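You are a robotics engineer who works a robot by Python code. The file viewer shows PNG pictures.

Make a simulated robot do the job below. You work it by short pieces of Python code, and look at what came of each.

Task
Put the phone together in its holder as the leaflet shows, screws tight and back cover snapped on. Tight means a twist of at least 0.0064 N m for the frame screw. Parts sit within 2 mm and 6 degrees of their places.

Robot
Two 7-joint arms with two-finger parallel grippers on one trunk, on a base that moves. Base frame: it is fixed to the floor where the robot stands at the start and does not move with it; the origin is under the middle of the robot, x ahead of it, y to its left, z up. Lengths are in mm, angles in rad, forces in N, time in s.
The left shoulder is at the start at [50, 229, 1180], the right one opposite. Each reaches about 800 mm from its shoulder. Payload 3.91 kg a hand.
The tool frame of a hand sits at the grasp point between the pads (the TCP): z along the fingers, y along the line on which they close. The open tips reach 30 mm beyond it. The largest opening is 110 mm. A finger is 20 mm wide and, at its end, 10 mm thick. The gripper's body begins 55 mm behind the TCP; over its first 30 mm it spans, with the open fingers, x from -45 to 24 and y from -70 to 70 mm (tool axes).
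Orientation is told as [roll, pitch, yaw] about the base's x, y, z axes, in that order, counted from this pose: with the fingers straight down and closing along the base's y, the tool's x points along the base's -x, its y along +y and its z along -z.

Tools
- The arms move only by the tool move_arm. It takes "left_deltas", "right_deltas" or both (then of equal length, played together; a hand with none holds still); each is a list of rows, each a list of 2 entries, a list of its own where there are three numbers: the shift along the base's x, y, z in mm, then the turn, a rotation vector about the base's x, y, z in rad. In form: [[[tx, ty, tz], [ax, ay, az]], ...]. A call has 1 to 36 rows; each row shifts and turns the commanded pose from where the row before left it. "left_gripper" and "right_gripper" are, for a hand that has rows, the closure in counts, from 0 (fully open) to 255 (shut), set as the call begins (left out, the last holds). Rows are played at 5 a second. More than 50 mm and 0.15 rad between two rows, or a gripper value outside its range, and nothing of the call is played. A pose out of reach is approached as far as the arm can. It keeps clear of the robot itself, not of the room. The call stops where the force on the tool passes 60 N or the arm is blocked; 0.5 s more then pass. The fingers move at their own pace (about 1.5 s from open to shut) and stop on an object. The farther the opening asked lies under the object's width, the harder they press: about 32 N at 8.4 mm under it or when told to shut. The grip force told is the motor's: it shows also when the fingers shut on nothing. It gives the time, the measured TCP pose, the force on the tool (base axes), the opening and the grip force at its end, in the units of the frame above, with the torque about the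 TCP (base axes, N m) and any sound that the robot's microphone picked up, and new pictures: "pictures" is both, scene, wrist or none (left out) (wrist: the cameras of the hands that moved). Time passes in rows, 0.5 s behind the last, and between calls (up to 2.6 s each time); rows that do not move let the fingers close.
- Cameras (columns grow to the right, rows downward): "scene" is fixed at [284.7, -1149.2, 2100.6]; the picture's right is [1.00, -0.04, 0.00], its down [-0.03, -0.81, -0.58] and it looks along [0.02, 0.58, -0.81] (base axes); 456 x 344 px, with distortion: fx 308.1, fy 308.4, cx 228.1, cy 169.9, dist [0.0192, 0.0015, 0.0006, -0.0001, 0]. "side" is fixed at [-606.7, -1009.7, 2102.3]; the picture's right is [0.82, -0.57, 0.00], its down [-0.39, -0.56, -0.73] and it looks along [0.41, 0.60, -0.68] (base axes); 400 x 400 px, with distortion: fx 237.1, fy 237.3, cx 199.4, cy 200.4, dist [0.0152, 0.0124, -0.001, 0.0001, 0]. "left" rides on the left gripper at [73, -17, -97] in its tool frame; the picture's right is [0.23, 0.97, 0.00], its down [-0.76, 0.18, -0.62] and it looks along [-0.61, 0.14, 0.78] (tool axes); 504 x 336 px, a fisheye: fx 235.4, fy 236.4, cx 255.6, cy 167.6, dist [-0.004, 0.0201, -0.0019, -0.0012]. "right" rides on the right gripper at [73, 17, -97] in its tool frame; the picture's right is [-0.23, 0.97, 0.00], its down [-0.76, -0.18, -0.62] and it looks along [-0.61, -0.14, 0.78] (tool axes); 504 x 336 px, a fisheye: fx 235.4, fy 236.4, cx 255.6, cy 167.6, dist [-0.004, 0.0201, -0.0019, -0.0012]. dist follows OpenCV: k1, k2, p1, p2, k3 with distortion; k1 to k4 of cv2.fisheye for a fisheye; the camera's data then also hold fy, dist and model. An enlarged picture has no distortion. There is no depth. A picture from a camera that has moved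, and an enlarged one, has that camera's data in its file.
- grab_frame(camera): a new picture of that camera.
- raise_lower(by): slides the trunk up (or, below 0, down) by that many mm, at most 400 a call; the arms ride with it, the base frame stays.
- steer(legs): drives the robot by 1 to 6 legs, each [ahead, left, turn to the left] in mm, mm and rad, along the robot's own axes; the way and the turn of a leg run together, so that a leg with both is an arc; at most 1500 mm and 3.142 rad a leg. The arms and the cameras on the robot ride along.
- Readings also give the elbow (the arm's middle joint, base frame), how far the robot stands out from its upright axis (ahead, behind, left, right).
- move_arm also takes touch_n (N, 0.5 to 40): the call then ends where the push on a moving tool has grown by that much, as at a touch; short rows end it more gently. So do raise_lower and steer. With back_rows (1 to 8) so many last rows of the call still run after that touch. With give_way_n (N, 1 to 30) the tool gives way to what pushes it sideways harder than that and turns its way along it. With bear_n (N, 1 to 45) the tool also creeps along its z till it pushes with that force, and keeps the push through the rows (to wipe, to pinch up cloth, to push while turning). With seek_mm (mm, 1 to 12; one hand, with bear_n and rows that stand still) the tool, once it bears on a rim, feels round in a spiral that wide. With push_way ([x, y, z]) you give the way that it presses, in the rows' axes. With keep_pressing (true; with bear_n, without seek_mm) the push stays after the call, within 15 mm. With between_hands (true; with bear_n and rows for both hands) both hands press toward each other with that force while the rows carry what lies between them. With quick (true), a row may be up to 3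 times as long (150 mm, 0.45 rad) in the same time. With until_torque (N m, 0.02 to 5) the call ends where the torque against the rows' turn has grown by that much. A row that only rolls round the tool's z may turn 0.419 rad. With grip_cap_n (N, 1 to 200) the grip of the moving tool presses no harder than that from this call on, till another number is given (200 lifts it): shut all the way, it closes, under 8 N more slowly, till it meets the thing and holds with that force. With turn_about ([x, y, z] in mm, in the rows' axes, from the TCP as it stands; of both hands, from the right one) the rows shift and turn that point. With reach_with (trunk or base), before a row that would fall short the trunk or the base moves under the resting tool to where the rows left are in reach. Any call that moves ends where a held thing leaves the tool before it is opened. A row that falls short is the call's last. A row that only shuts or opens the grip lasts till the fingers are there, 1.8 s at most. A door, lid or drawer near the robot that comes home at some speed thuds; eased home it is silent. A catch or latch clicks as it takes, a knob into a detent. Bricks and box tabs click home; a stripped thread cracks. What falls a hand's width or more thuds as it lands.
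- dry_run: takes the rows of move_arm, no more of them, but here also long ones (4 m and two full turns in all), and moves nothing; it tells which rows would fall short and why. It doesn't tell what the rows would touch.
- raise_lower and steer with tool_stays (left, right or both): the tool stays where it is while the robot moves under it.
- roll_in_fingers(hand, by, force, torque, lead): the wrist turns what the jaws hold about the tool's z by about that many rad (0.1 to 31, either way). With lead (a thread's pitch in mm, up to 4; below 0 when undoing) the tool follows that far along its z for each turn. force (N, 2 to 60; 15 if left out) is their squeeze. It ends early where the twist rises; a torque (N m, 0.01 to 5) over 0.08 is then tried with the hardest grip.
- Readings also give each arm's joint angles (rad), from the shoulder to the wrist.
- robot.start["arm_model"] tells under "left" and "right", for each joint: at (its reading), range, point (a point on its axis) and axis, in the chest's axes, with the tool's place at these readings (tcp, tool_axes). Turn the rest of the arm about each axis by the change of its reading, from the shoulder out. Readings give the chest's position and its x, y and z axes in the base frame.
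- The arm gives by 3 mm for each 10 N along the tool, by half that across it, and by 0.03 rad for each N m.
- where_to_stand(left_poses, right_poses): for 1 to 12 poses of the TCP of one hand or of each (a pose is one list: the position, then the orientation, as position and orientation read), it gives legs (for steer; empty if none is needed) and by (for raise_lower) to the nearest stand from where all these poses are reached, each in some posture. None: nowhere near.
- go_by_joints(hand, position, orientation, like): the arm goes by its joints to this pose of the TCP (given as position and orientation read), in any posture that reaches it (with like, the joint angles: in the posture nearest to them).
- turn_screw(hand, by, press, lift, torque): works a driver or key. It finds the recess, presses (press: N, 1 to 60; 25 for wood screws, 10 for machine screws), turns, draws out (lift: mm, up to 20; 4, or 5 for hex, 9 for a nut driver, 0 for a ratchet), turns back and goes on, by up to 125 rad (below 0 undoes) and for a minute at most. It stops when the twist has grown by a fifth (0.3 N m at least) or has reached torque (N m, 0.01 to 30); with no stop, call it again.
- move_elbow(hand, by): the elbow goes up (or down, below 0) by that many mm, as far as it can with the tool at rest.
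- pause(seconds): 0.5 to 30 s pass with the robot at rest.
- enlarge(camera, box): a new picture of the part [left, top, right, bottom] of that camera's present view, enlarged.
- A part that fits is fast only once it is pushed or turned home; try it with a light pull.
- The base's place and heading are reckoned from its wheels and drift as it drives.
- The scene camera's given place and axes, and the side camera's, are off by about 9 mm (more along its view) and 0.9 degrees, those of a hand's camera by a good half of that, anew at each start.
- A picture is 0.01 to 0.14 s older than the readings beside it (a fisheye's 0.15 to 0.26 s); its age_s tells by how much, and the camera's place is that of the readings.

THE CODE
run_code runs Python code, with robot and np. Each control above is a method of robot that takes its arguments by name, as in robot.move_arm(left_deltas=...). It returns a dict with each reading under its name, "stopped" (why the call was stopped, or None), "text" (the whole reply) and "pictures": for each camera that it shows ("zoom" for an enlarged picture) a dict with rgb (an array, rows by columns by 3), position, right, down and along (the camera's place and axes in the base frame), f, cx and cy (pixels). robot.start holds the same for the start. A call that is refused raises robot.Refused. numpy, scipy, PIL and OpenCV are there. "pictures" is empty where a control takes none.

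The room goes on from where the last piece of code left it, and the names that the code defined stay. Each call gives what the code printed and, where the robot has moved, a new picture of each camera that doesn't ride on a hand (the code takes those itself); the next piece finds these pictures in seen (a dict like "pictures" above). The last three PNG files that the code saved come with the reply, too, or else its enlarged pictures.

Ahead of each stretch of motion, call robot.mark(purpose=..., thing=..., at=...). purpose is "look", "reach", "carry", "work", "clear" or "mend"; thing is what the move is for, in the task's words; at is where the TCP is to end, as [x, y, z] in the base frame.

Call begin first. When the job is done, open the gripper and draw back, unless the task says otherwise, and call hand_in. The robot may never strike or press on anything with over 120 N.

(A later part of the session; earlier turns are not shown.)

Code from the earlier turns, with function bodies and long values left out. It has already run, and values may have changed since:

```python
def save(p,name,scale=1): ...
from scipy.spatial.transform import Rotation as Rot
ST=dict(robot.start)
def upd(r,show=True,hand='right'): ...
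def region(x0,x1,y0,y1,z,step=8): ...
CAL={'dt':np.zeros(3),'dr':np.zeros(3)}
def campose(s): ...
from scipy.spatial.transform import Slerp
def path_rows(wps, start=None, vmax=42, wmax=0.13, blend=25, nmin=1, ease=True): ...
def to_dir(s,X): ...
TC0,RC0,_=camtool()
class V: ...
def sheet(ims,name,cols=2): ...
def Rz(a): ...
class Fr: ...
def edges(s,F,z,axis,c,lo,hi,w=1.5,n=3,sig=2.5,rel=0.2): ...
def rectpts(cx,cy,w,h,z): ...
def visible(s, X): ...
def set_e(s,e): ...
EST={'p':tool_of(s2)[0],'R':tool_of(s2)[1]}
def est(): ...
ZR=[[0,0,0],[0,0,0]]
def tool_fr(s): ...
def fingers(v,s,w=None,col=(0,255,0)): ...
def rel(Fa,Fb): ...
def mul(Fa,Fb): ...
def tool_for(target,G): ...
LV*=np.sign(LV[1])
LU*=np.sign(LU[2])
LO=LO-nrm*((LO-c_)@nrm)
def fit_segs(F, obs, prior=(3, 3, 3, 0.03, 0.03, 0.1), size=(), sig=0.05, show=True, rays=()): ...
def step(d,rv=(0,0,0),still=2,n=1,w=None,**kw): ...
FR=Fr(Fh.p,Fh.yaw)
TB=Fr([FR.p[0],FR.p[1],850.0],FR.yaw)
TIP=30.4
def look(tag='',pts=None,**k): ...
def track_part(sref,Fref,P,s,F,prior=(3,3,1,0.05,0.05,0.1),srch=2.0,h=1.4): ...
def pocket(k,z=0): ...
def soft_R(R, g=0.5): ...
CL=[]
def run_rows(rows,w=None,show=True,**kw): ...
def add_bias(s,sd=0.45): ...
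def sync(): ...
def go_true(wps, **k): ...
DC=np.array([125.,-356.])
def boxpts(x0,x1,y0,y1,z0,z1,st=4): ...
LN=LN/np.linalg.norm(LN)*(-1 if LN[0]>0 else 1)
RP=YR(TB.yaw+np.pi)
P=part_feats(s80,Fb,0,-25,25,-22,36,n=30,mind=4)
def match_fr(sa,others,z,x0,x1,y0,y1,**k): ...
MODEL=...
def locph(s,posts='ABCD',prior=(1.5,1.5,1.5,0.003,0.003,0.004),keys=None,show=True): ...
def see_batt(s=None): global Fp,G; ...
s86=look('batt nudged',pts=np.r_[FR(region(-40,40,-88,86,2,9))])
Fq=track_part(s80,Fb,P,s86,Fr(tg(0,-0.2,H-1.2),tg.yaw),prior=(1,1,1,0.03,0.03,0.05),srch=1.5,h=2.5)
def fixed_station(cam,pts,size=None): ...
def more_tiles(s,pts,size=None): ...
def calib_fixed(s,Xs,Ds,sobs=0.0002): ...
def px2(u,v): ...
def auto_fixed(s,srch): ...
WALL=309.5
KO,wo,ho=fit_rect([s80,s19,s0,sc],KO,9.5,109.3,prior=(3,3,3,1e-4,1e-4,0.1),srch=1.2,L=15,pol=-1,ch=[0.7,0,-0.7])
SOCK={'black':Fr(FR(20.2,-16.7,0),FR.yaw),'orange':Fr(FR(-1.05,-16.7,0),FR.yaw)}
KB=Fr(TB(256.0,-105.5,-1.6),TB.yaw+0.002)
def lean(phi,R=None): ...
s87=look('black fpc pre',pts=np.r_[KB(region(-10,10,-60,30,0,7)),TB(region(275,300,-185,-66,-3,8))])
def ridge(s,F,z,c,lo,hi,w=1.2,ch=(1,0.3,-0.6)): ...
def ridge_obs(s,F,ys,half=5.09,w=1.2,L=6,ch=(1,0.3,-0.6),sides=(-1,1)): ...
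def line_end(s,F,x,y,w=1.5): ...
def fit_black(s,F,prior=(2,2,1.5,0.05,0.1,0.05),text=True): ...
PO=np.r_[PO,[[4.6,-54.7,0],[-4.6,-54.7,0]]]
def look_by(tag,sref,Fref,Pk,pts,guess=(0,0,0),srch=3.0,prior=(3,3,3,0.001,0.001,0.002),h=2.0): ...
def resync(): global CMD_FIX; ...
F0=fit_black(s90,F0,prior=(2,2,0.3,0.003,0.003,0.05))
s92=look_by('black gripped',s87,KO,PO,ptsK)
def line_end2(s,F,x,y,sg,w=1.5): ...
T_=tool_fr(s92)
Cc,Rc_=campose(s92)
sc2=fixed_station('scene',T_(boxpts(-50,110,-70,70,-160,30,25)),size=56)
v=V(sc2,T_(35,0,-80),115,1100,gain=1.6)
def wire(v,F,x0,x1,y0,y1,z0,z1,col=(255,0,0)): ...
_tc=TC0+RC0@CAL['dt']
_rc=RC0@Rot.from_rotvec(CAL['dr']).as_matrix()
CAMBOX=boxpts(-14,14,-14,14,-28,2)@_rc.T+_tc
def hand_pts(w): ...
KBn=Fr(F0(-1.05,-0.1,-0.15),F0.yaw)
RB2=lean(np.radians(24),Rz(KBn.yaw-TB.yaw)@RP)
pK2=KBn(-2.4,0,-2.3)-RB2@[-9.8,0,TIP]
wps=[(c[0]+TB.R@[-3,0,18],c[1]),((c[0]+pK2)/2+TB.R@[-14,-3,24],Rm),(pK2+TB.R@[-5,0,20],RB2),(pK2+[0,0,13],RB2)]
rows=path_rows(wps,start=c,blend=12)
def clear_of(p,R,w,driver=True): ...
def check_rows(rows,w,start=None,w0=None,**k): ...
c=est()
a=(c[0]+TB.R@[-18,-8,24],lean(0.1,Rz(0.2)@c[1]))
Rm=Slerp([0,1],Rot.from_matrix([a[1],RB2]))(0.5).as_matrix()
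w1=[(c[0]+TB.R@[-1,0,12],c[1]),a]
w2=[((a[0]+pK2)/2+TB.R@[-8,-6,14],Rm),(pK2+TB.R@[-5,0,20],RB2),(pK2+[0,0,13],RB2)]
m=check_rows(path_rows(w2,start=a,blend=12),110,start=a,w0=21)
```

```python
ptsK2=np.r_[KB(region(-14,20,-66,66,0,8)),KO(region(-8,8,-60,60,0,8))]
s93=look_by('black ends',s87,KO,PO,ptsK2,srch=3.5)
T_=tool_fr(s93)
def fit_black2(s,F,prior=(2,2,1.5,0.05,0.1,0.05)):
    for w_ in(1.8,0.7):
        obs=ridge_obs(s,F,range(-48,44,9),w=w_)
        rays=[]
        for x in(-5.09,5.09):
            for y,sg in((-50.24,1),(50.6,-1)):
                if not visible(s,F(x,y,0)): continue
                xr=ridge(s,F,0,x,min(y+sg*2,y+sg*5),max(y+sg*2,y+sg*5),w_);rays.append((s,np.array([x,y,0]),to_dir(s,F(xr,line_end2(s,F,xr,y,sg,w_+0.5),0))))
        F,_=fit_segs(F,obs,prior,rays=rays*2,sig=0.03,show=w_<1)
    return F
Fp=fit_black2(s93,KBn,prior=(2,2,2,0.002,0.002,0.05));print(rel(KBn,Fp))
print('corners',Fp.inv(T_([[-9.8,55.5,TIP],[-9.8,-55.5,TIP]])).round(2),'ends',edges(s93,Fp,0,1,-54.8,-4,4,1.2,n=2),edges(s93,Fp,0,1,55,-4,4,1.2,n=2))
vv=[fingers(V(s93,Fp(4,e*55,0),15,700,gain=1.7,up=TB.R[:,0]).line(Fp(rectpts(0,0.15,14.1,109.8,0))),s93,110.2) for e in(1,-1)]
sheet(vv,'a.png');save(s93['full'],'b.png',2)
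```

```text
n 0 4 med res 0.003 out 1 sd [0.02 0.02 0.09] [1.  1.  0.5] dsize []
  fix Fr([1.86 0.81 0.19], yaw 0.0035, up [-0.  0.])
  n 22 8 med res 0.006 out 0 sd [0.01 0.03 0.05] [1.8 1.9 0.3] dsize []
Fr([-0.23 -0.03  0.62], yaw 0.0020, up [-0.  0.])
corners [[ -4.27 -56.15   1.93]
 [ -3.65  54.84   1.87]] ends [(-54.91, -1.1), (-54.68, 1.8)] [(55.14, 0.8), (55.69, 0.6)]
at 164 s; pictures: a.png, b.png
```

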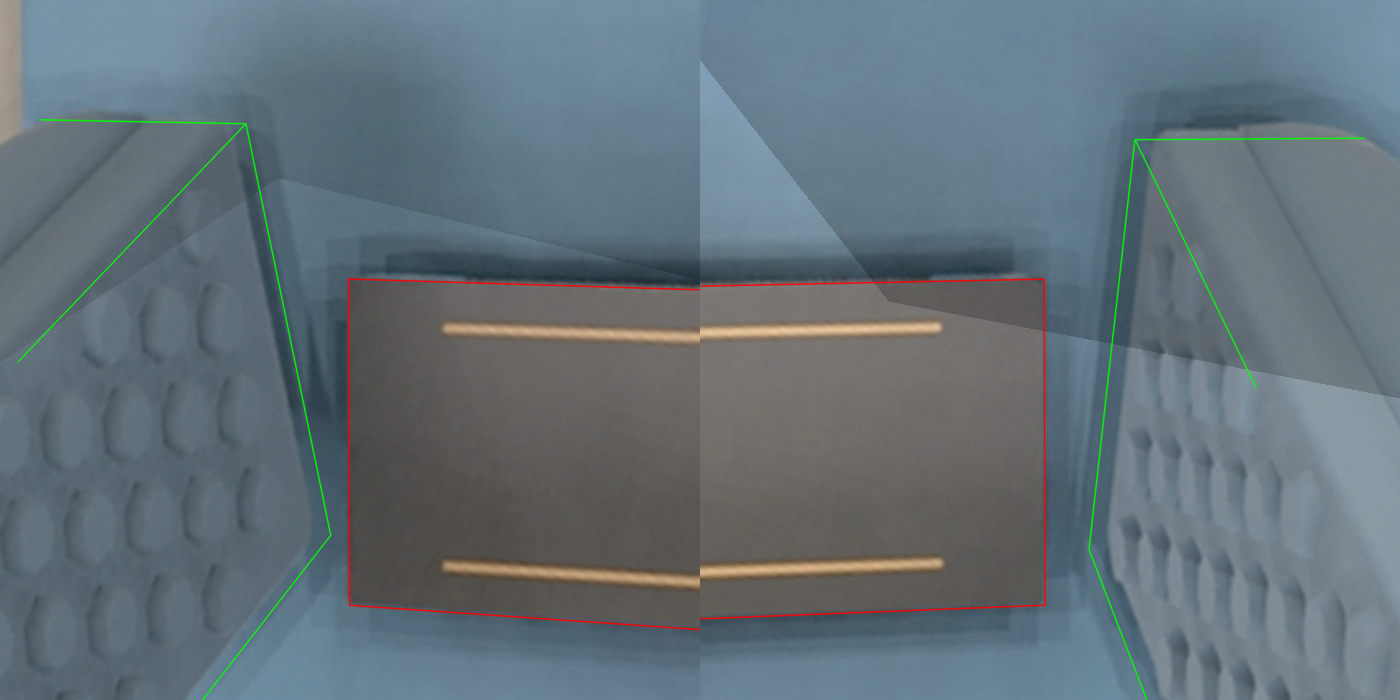

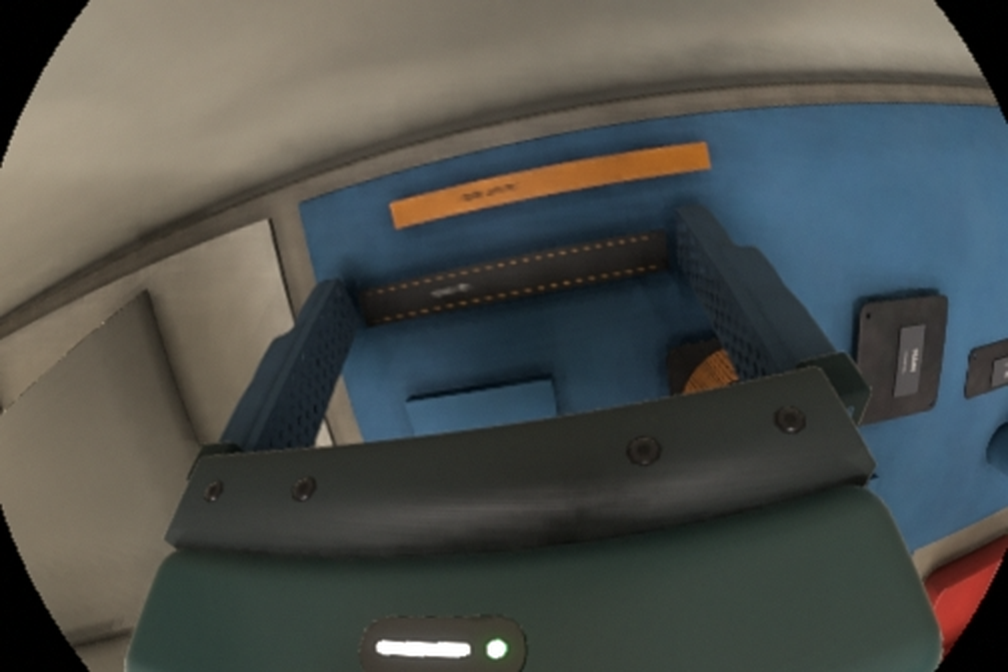

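```python
KBn=Fp;add_bias(s93,0.3)
r=run_rows([[[1.55,0.75,-0.8],[0,0,0]],[[0,0,-1.9],[0,0,0]],[[0,0,-1.5],[0,0,0]],ZR,ZR,ZR])
s94=look_by('black ends low',s87,KO,PO,ptsK2,srch=2.5);T_=tool_fr(s94)
Fp=fit_black2(s94,KBn,prior=(2,2,2,0.03,0.002,0.05));print(rel(KBn,Fp))
print('corners',Fp.inv(T_([[-9.8,55.7,TIP],[-9.8,-55.9,TIP]])).round(2))
vv=[fingers(V(s94,Fp(4,e*55,0),15,700,gain=1.7,up=TB.R[:,0]).line(Fp(rectpts(0,0.15,14.1,109.8,0))),s94,111.6) for e in(1,-1)]
sheet(vv,'a.png')
```

```text
t 165.4 p [857.1, -507.9, 879.6] o [0.006, 0.422, 3.056] F [-0.2, 0.3, -0.4] M [-0.01, -0.01, 0.01] w 110.0 g 0.1 chest [293.9, -219.6, 1180.4]  
  n 0 4 med res 0.003 out 1 sd [0.02 0.02 0.09] [1.  1.  0.6] dsize []
  fix Fr([-0.93  0.17 -0.2 ], yaw 0.0003, up [-0. -0.])
  n 22 8 med res 0.006 out 0 sd [0.01 0.06 0.08] [4.1 1.9 0.6] dsize []
Fr([-0.02 -0.12 -0.2 ], yaw -0.0006, up [-0.001 -0.009])
corners [[ -1.82 -55.54  -1.36]
 [ -1.23  56.06  -2.44]]
at 165 s; pictures: scene, side, a.png
```

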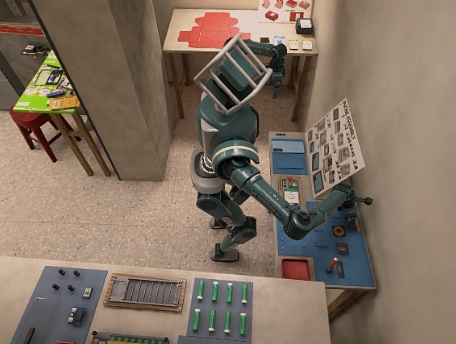

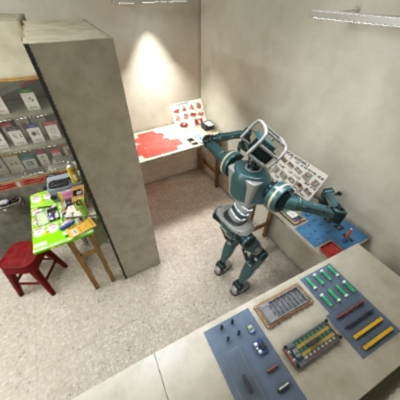

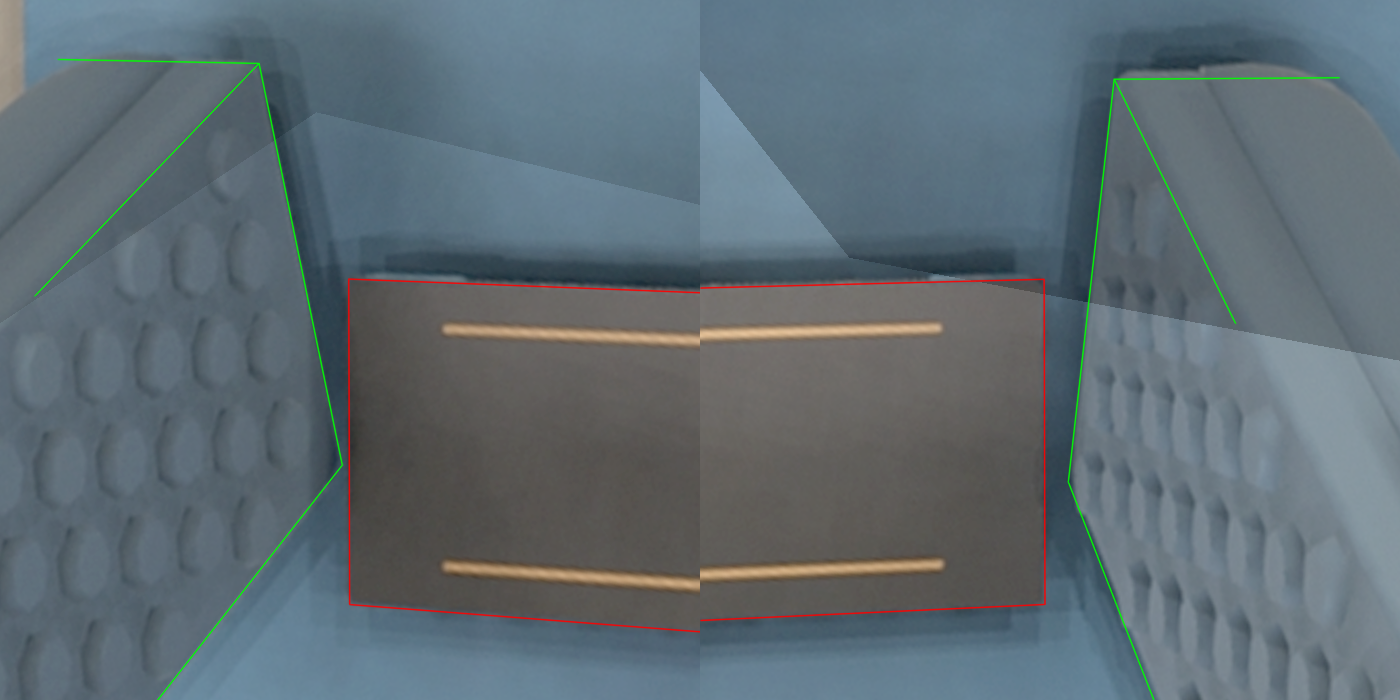

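```python
add_bias(s94,0.3)
r=step([0,0,-1.0],still=0)
r=run_rows([ZR]*2,w=106.4)
s95=look_by('black ends gripped',s87,KO,PO,ptsK2,srch=2.5);T_=tool_fr(s95)
Fp=fit_black2(s95,Fp,prior=(2,2,2,0.03,0.03,0.05));print(rel(KBn,Fp));G=rel(T_,Fp);print(G.p)
print('corners',Fp.inv(T_([[-9.8,54.8,TIP],[-9.8,-55,TIP]])).round(2))
vv=[V(s95,Fp(4,e*55,0),15,700,gain=1.7,up=TB.R[:,0]).line(Fp(rectpts(0,0.15,14.1,109.8,0))) for e in(1,-1)]
sheet(vv,'a.png')
```

```text
t 165.8 p [858.1, -509.1, 879.4] o [0.006, 0.422, 3.056] F [0.1, 0.3, -0.2] M [-0.02, -0.01, 0.0] w 110.0 g 0.2 chest [294.0, -219.6, 1180.4]  
t 166.4 p [858.1, -509.1, 879.3] o [0.006, 0.422, 3.064] F [-0.5, -0.1, 0.1] M [0.02, 0.0, -0.01] w 108.9 g 6.1 chest [294.0, -219.6, 1180.4]  
  n 0 4 med res 0.005 out 1 sd [0.02 0.02 0.09] [1.  1.  0.6] dsize []
  fix Fr([-0.16 -0.32  0.11], yaw -0.0057, up [-0. -0.])
  n 22 8 med res 0.009 out 0 sd [0.01 0.06 0.08] [4.2 5.1 0.6] dsize []
Fr([ 0.03 -0.11  0.11], yaw -0.0005, up [ 0.001 -0.01 ])
[-7.059  0.309 27.986]
corners [[ -1.5  -54.52  -2.72]
 [ -1.54  55.27  -3.93]]
at 166 s; pictures: scene, side, a.png
```

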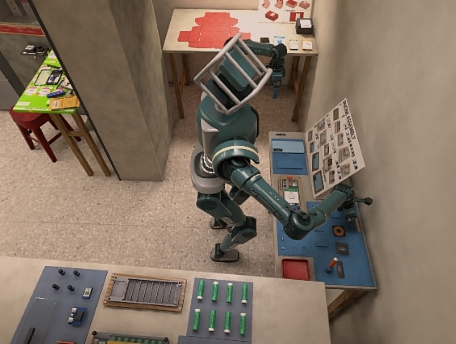

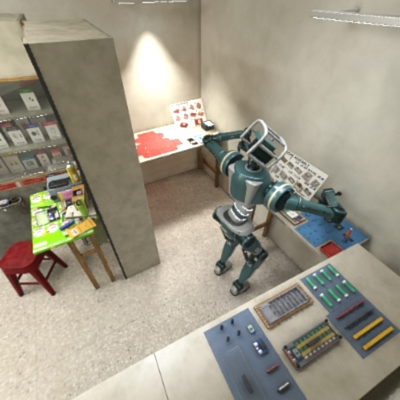

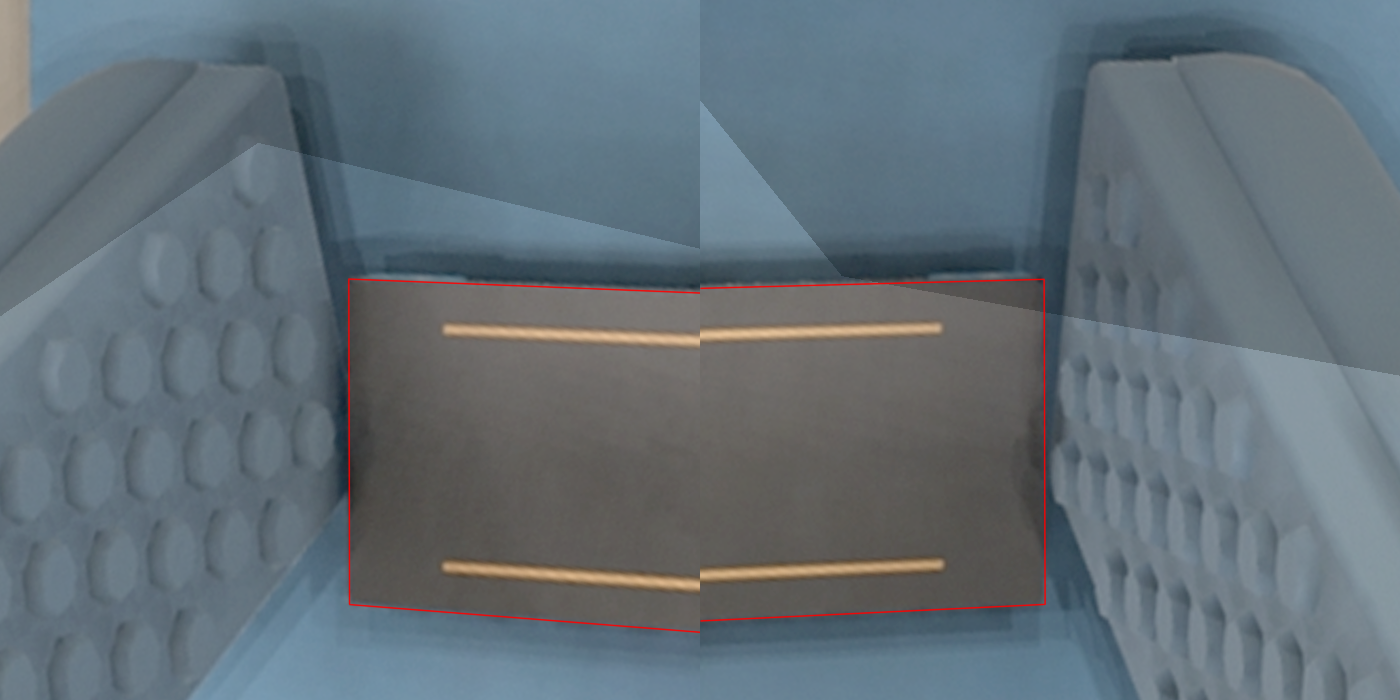

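```python
add_bias(s95,0.3);sync()
tg=SOCK['black'];ZT=3.6
def fpc_target(G,tg,z,R): return tg(0,-0.15,z)-R@G.p
RT=soft_R(tool_for(Fr(tg.p,R=tg.R@Rot.from_rotvec([0.008,0,0]).as_matrix()),G)[1]);pT=fpc_target(G,tg,ZT+3.6,RT)
print('corners at target',FR.inv(Fr(pT,R=RT)([[-9.8,55,TIP],[-9.8,-55,TIP]])).round(1))
c=est();wps=[(c[0]+TB.R@[-2,0,20],c[1]),(TB(85,-104,58),c[1]),(pT+[0,0,15],RT),(pT+[0,0,9],RT)]
m=check_rows(path_rows(wps,start=c,blend=25),109);assert m[2]>8 and m[3]>5
robot.mark(purpose='carry',thing='black cable (MAIN FPC)',at=(pT-[0,0,2]).round(1).tolist())
r=go_true(wps,tail=(pT,[0.4,0.3,0.2,0.1]),still=3,blend=25)
def look_ph(tag,reg=(-40,40,-88,86)):
    s=look(tag,pts=FR(region(*reg,2,9)))
    if 'Cb' not in s: set_e(s,np.zeros(6))
    locph(s);return s
def see_fpc(fit,wd,s=None,held=True,F0_=None):
    global G,Fp
    s=s or look_ph('fpc');T_=tool_fr(s);Fp=fit(s,F0_ or mul(T_,G),prior=(2,2,2,0.03,0.05,0.05))
    if held: G=rel(T_,Fp)
    print('FPC',rel(tg,Fp),'ends',tg.inv(Fp([[0,-54.75,0],[0,55.05,0]])).round(2).tolist(),'G',G.p.round(2),'corners',FR.inv(T_([[-9.8,55,TIP],[-9.8,-55,TIP]])).round(1).tolist())
    v=V(s,tg(0,0,3),(68,34),1500,gain=1.5,up=FR.R[:,0]).line(tg(rectpts(0,0,wd,110.2,ZT)),(0,255,0)).line(Fp(rectpts(0,0.15,wd,109.8,0)));sheet([v],'b.png');return s
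s96=see_fpc(fit_black2,14.1);add_bias(s96)
```

```text
corners at target [[ 18.8 -71.5   3.9]
 [ 18.5  38.5   3.8]]
clear: driver, its stand, leaflet, wall, lowest z [172.8 169.4  15.   10.6   3.6] at [2 3 2 0 0] of 8
t 169.5 p [632.8, -400.3, 893.4] o [0.006, 0.422, 3.064] F [0.1, 0.1, 0.2] M [-0.01, 0.02, 0.01] w 108.9 g 5.7 chest [295.1, -219.8, 1181.4]  
st 96 lm 13/25 inl 11 med 0.50 e [ 0.46  1.43  0.78 -0.8   2.56  2.37] sd [0.09 0.14 0.17 1.16 1.7  0.6 ] 
   tool [ 631.72 -401.12  892.84] [0.005 0.42  3.065]
   vs expected [-0.48 -0.53  0.66 -4.4  -1.3   4.18]
  n 0 49 med res 0.033 out 15 sd [0.01 0.01 0.03] [0.7 1.4 0.3] dsize []
   {'sub': 3, 'main': 11, 'sub2': 4, 'batt': 25} ['A', 'B', 'C'] frame fix Fr([ 0.05  0.15 -0.  ], yaw -0.0033, up [-0.001  0.003])
  n 22 8 med res 0.008 out 0 sd [0.01 0.06 0.08] [4.2 5.3 0.6] dsize []
FPC Fr([-0.4  -0.97  7.66], yaw 0.0104, up [-0.001 -0.01 ]) ends [[0.17, -55.71, 7.09], [-0.97, 54.08, 8.23]] G [-7.14  0.34 28.1 ] corners [[18.9, -72.3, 4.6], [17.7, 37.7, 4.4]]
at 170 s; pictures: scene, side, b.png
```

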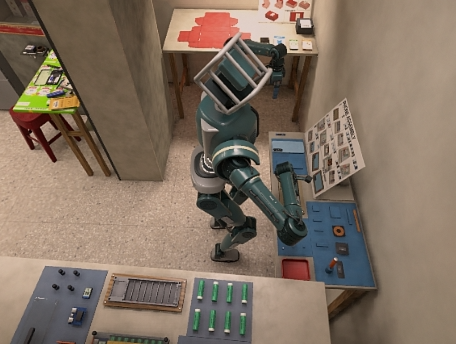

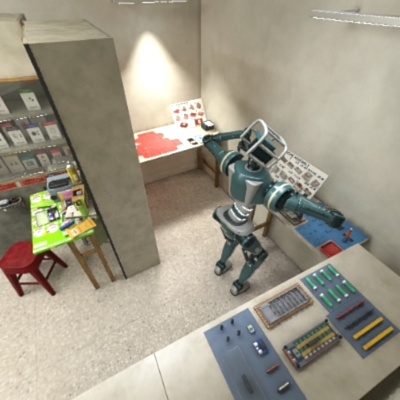

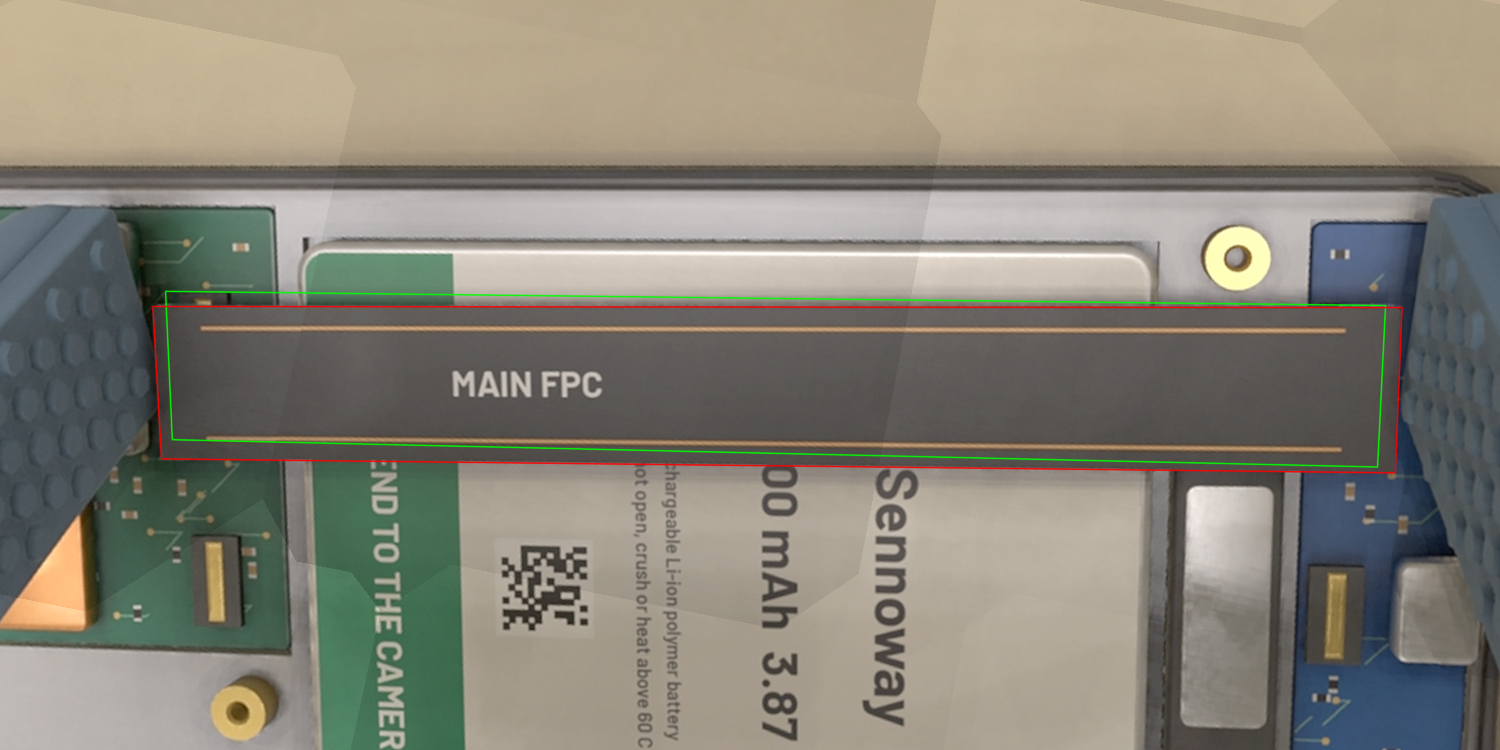

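```python
locph(s96,keys=('sub','main','sub2'));Fq2=track_part(s86,Fq,P,s96,Fq,prior=(1,1,1,0.01,0.01,0.02),srch=1.0,h=2.5);print('battery',rel(pocket('batt'),Fq2))
MODEL['batt']=(s96,Fq2,np.array([p for p in P if Fq2(p)[0] is not None and FR.inv(Fq2(p))[0]<9]),2.5);print(len(MODEL['batt'][2]))
see_fpc(fit_black2,14.1,s96)
d=tg(0,-0.15,0)-Fp.p;d[2]=-2.8;print(d)
r=step(d,[0,0,-0.009],n=2,still=3)
s97=see_fpc(fit_black2,14.1);add_bias(s97)
```

```text
n 0 24 med res 0.019 out 0 sd [0.01 0.02 0.03] [1.1 1.4 0.2] dsize []
   {'sub': 3, 'main': 11, 'sub2': 4} ['A', 'B', 'C'] frame fix Fr([-0.24 -0.03  0.16], yaw 0.0028, up [-0.002  0.   ])
  n 0 25 med res 0.003 out 0 sd [0.03 0.01 0.09] [2.1 2.3 0.6] dsize []
battery Fr([ 0.29 -0.23  3.83], yaw 0.0005, up [0.003 0.001])
25
  n 22 8 med res 0.007 out 0 sd [0.01 0.06 0.08] [4.2 5.3 0.6] dsize []
FPC Fr([-0.19 -0.97  7.47], yaw 0.0077, up [ 0.002 -0.01 ]) ends [[0.23, -55.72, 6.95], [-0.61, 54.08, 8.0]] G [-7.14  0.33 28.09] corners [[18.9, -72.4, 4.4], [18.1, 37.6, 4.2]]
[ 0.258  0.801 -2.8  ]
t 170.6 p [631.5, -400.0, 892.1] o [0.003, 0.421, 3.056] F [-0.5, 1.1, 2.0] M [0.06, 0.01, 0.06] w 108.9 g 6.1 chest [295.0, -219.7, 1181.4]  
st 97 lm 13/27 inl 11 med 0.52 e [ 0.47  1.36 -0.32  0.38  2.67  1.7 ] sd [0.09 0.14 0.17 1.11 1.65 0.6 ] 
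   tool [ 631.06 -400.04  890.72] [0.002 0.418 3.057]
   vs expected [-1.2   0.51  0.93 -0.   -0.69  1.19]
  n 0 47 med res 0.008 out 0 sd [0.01 0.01 0.03] [0.6 1.2 0.2] dsize []
   {'sub': 2, 'main': 11, 'sub2': 3, 'batt': 25} ['A', 'B', 'C'] frame fix Fr([-0.12  0.06  0.25], yaw -0.0004, up [-0.001  0.002])
  n 22 8 med res 0.008 out 0 sd [0.01 0.06 0.08] [4.2 5.2 0.6] dsize []
FPC Fr([-1.07  0.18  5.29], yaw -0.0000, up [-0.    -0.013]) ends [[-1.07, -54.57, 4.58], [-1.07, 55.22, 6.0]] G [-7.13  0.31 28.11] corners [[17.6, -71.2, 2.1], [17.6, 38.8, 2.1]]
at 171 s; pictures: scene, side, b.png
```

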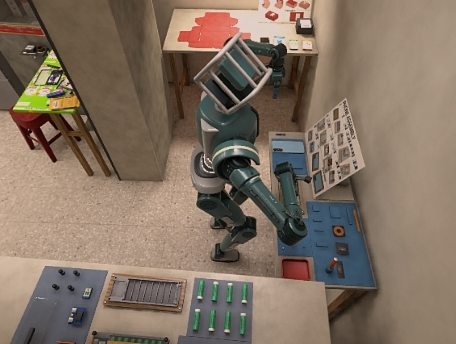

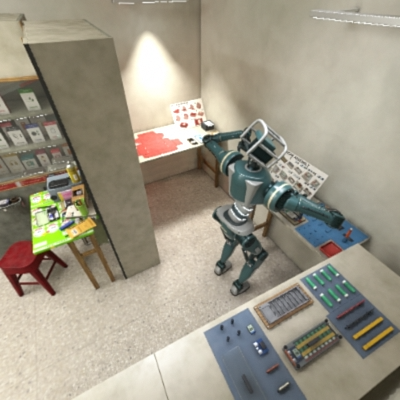

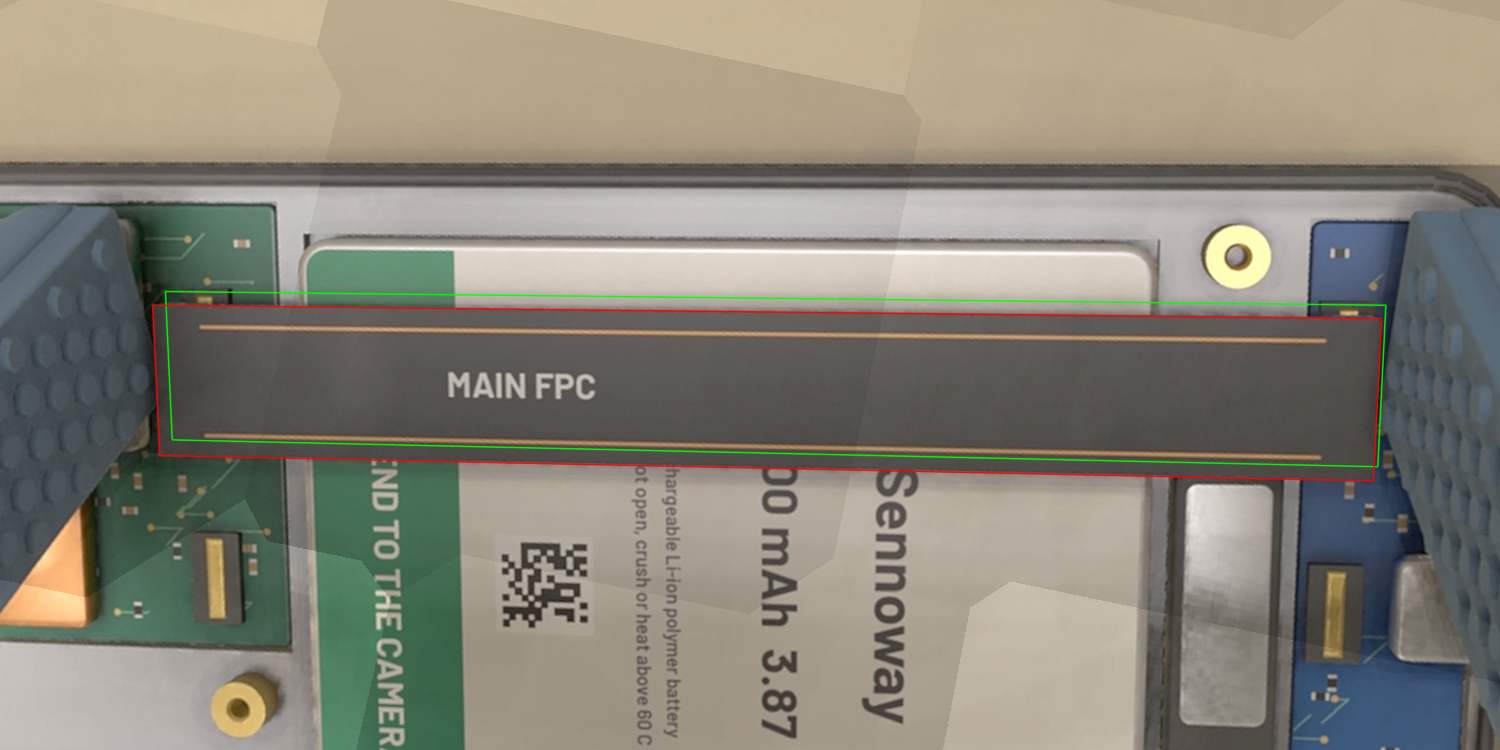

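```python
r=step([1.15,-0.1,0],still=3)
s98=see_fpc(fit_black2,14.1);add_bias(s98);print(ST['right_mean force'])
```

```text
t 171.5 p [632.2, -400.7, 891.6] o [0.006, 0.422, 3.055] F [0.0, -0.6, 0.3] M [-0.03, -0.02, 0.03] w 108.9 g 5.9 chest [295.2, -219.8, 1181.4]  
st 98 lm 13/24 inl 11 med 0.49 e [ 0.69  0.13 -0.17  1.35  4.14  1.58] sd [0.09 0.13 0.17 1.11 1.67 0.59] 
   tool [ 632.12 -400.18  890.57] [0.005 0.418 3.056]
   vs expected [-0.23  0.1   0.15 -4.67 -0.43 -1.86]
  n 0 49 med res 0.013 out 0 sd [0.01 0.01 0.03] [0.6 1.2 0.2] dsize []
   {'sub': 2, 'main': 13, 'sub2': 3, 'batt': 25} ['A', 'B', 'C'] frame fix Fr([-0.1   0.04  0.26], yaw -0.0008, up [0.    0.001])
  n 22 8 med res 0.004 out 0 sd [0.01 0.06 0.08] [4.1 5.1 0.6] dsize []
FPC Fr([-0.05  0.09  5.16], yaw -0.0007, up [-0.003 -0.008]) ends [[-0.09, -54.66, 4.72], [-0.01, 55.14, 5.6]] G [-7.15  0.31 28.1 ] corners [[18.6, -71.3, 2.2], [18.7, 38.7, 1.8]]
[0.18, 0.2, -0.12]
at 172 s; pictures: scene, side, b.png
```

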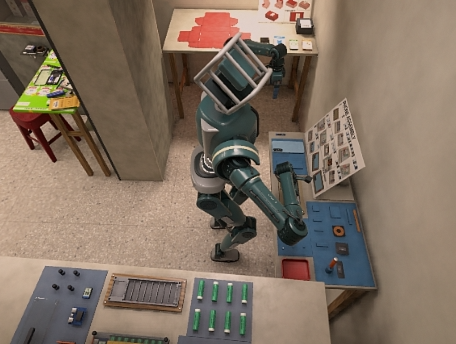

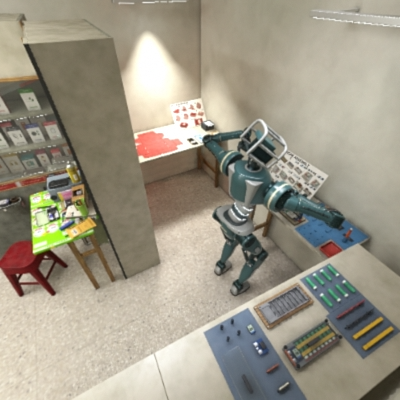

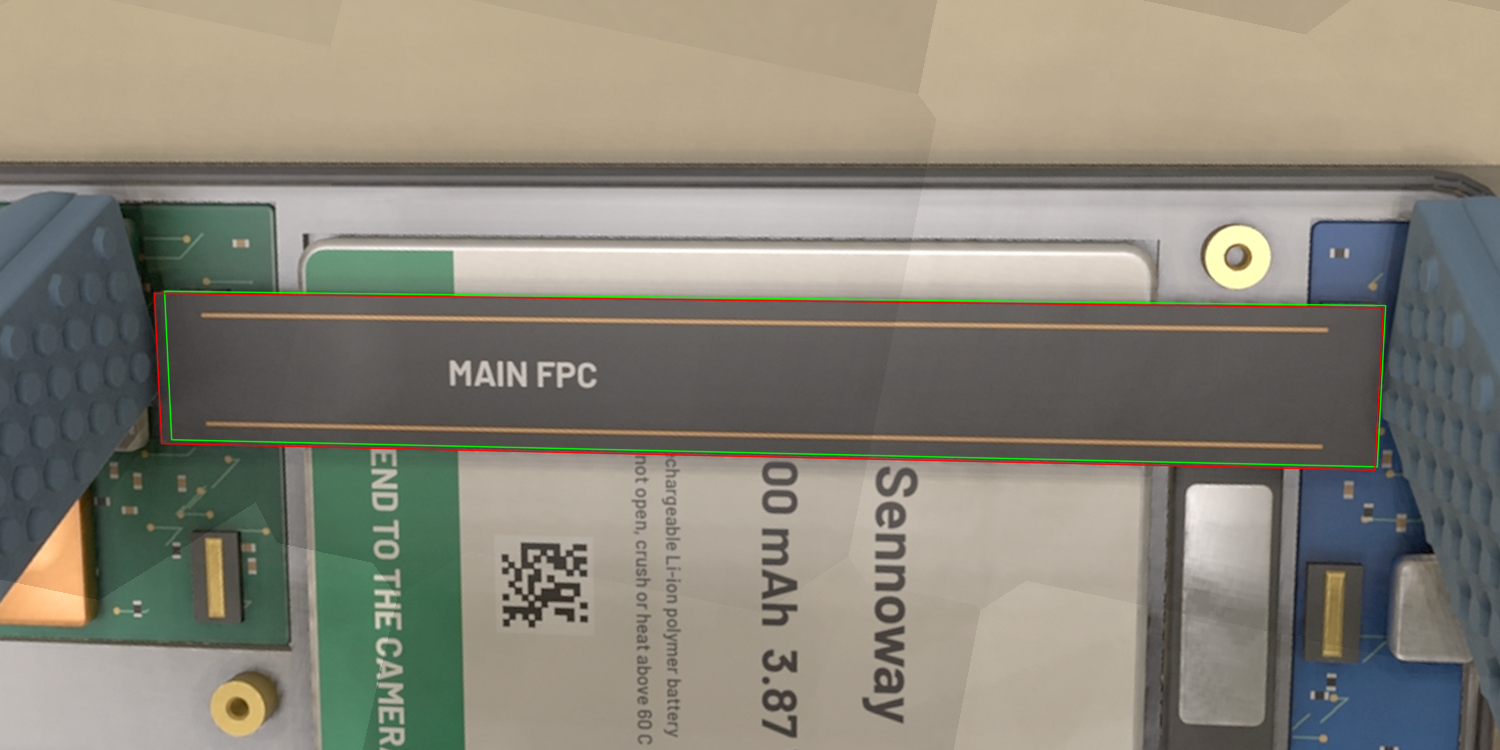

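```python
robot.mark(purpose='clear',thing='black cable (MAIN FPC)',at=EST['p'].round(1).tolist())
r=run_rows([ZR]*2,w=110)
s99=see_fpc(fit_black2,14.1,held=False,F0_=Fr(tg(0,0,4.1),tg.yaw))
```

```text
t 172.1 p [632.2, -400.6, 891.6] o [0.006, 0.422, 3.055] F [-0.4, 0.4, 0.0] M [-0.02, 0.01, -0.01] w 108.9 g 5.9 chest [295.2, -219.8, 1181.4]  
st 99 lm 13/24 inl 11 med 0.45 e [ 0.69  0.11 -0.17  1.06  3.95  1.58] sd [0.09 0.13 0.17 1.1  1.66 0.59] 
   tool [ 632.14 -400.13  890.57] [0.005 0.418 3.057]
   vs expected [-0.09  0.12  0.28 -1.65 -0.14 -0.76]
  n 0 49 med res 0.011 out 0 sd [0.01 0.01 0.03] [0.6 1.2 0.2] dsize []
   {'sub': 2, 'main': 13, 'sub2': 3, 'batt': 25} ['A', 'B', 'C'] frame fix Fr([-0.09  0.05  0.23], yaw -0.0008, up [-0.     0.001])
  n 22 8 med res 0.005 out 0 sd [0.01 0.06 0.08] [4.1 5.1 0.6] dsize []
FPC Fr([-0.04  0.1   5.22], yaw -0.0006, up [-0.004 -0.008]) ends [[-0.07, -54.65, 4.8], [-0.01, 55.14, 5.64]] G [-7.15  0.31 28.1 ] corners [[18.6, -71.3, 2.2], [18.7, 38.7, 1.8]]
at 172 s; pictures: scene, side, b.png
```

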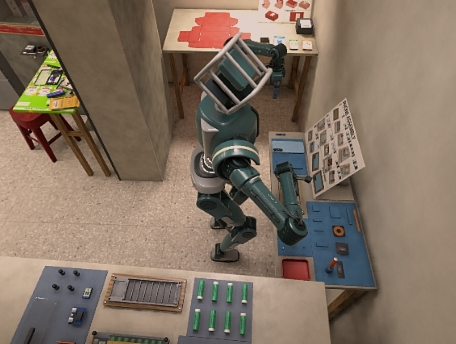

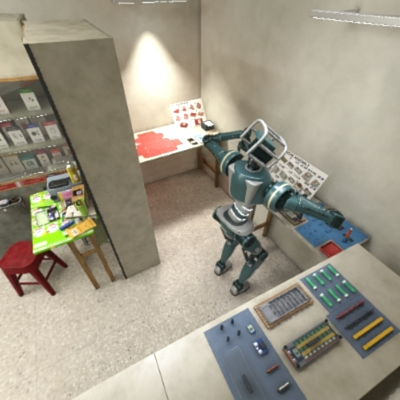

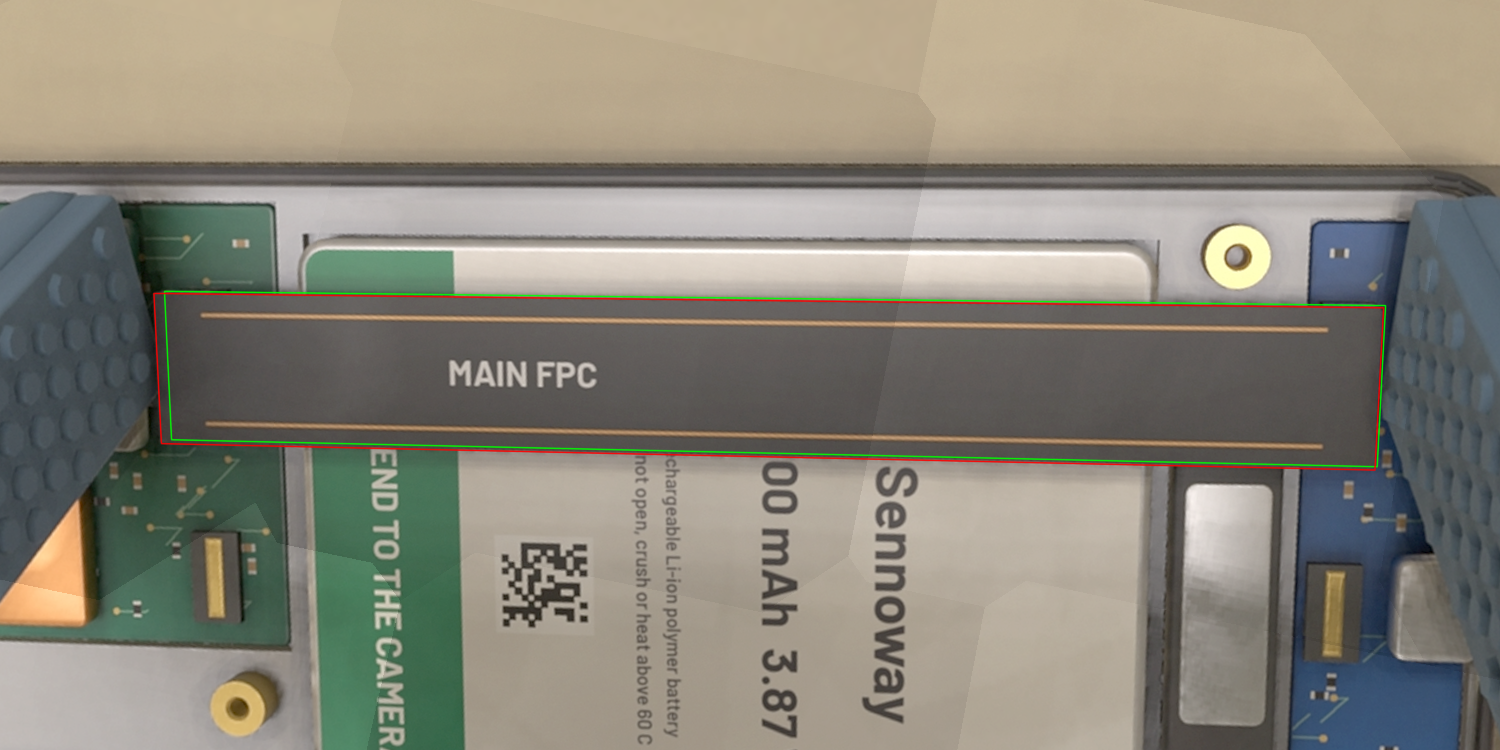

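```python
r=upd(robot.pause(seconds=0.5));print(CL[-1]['kw'])
```

```text
t 172.6 stop None | p [632.2, -400.6, 891.6] o [0.006, 0.422, 3.055] F [0.4, -1.4, 0.4] M [-0.02, 0.04, 0.02] w 108.9 g 5.6
{'right_gripper': 0}
at 173 s; pictures: scene, side
```

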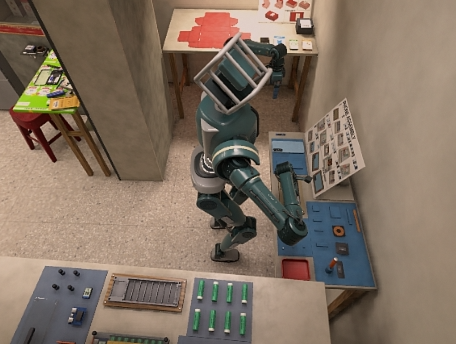

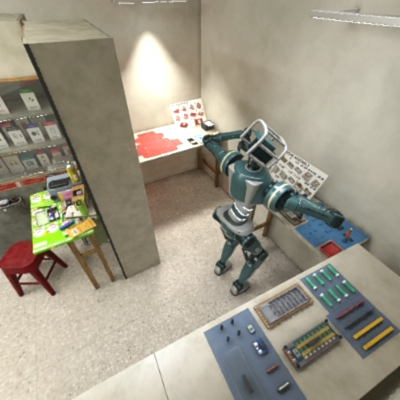

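```python
import inspect
print({k:ST[k] for k in ST if k.startswith('right')})
robot.mark(purpose='clear',thing='black MAIN cable',at=EST['p'].round(1).tolist())
r=run_rows([ZR],w=100,grip_cap_n=6)
r=run_rows([ZR,ZR],w=110,grip_cap_n=200)
```

```text
{'right_position': [632.2, -400.6, 891.6], 'right_orientation': [0.006, 0.422, 3.055], 'right_force': [0.4, -1.4, 0.4], 'right_moment': [-0.02, 0.04, 0.02], 'right_gripper_width': 108.9, 'right_grip_force': 5.6, 'right_joint angles': [1.215, 0.958, -1.731, 2.449, -2.473, 1.491, 1.676], 'right_elbow': [531.1, -688.1, 1112.6], "right joints allow a turn about the tool's z of": [2.094, -5.236], 'right_mean force': [0.04, -0.19, -0.25]}
t 173.0 p [632.2, -400.6, 891.6] o [0.006, 0.422, 3.055] F [-0.7, -0.3, 0.8] M [0.0, 0.0, -0.05] w 108.9 g 5.5 chest [295.2, -219.8, 1181.4]  
t 173.6 p [632.2, -400.6, 891.6] o [0.006, 0.422, 3.055] F [0.4, 0.0, -0.5] M [-0.02, 0.01, 0.01] w 108.9 g 5.9 chest [295.2, -219.8, 1181.4]
at 174 s; pictures: scene, side
```

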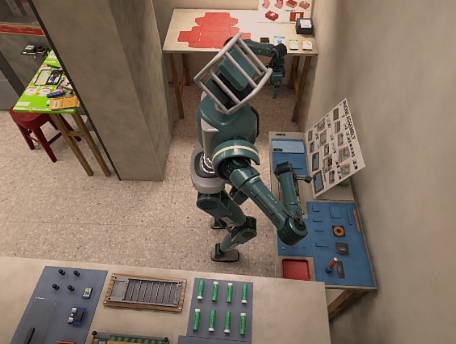

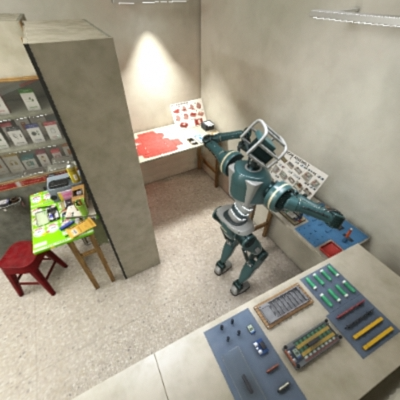

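```python
r=upd(robot.pause(seconds=0.8))
print(r['text'])
print(robot.start.keys())
print(robot.start['text'][:3000])
```

```text
t 174.4 stop None | p [632.2, -400.6, 891.6] o [0.006, 0.422, 3.055] F [-0.3, -0.6, -0.2] M [-0.04, 0.03, -0.04] w 108.9 g 5.9
time_s: 174.4
left_position: [573.0, 111.3, 1099.0]
left_orientation: [0.0, -0.001, 0.009]
left_force: [-0.2, -0.6, 0.6]
left_mean force: [0.07, -0.04, -0.07]
left_moment: [0.0, -0.02, 0.02]
left_gripper_width: 110.0
left_grip_force: 0.0
left_joint angles: [1.511, 1.503, -1.061, 2.344, -1.248, 1.89, -2.248]
left_elbow: [379.1, 320.1, 1189.7]
right_position: [632.2, -400.6, 891.6]
right_orientation: [0.006, 0.422, 3.055]
right_force: [-0.3, -0.6, -0.2]
right_mean force: [-0.25, -0.8, -0.35]
right_moment: [-0.04, 0.03, -0.04]
right_gripper_width: 108.9
right_grip_force: 5.9
right_joint angles: [1.215, 0.958, -1.731, 2.449, -2.473, 1.491, 1.676]
right_elbow: [531.1, -688.1, 1112.6]
trunk travel left (down, up): [-400.0, 103.0]
robot x, y, heading: [291.2, -222.2, 0.008]
stands out: [380.0, 295.0, 601.0, 533.0]
chest position: [295.2, -219.8, 1181.4]
chest axes: [[1.0, 0.0083, 0.0], [-0.0083, 1.0, 0.0], [0.0, 0.0, 1.0]]
dict_keys(['stopped', 'text', 'time_s', 'left_position', 'left_orientation', 'left_force', 'left_moment', 'left_gripper_width', 'left_grip_force', 'left_joint angles', 'left_elbow', 'right_position', 'right_orientation', 'right_force', 'right_moment', 'right_gripper_width', 'right_grip_force', 'right_joint angles', 'right_elbow', 'trunk travel left (down, up)', 'robot x, y, heading', 'stands out', 'chest position', 'chest axes', 'pictures', 'arm_model'])
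time_s: 0.0
left_position: [409.8, -72.7, 1097.7]
left_orientation: [0.0, 0.0, 0.001]
left_force: [1.2, 0.2, 0.5]
left_moment: [0.01, -0.01, -0.03]
left_gripper_width: 110.0
left_grip_force: 0.0
left_joint angles: [1.766, 0.035, -1.457, 1.457, -1.388, 1.709, -1.695]
left_elbow: [354.6, 222.5, 1246.8]
right_position: [320.2, -357.7, 1086.2]
right_orientation: [-0.001, 0.001, 0.0]
right_force: [0.4, 0.5, -0.1]
right_moment: [0.02, 0.03, 0.03]
right_gripper_width: 110.0
right_grip_force: 0.0
right_joint angles: [-0.157, 1.751, 0.417, 2.192, -1.276, 1.672, -2.454]
right_elbow: [75.4, -532.3, 1238.9]
trunk travel left (down, up): [-400.0, 103.0]
robot x, y, heading: [-2.5, -0.8, 0.002]
stands out: [455.0, 295.0, 295.0, 601.0]
chest position: [-0.3, 1.3, 1179.8]
chest axes: [[1.0, 0.0, 0.0], [0.0, 1.0, 0.0], [0.0, 0.0, 1.0]]
at 174 s; pictures: scene, side
```

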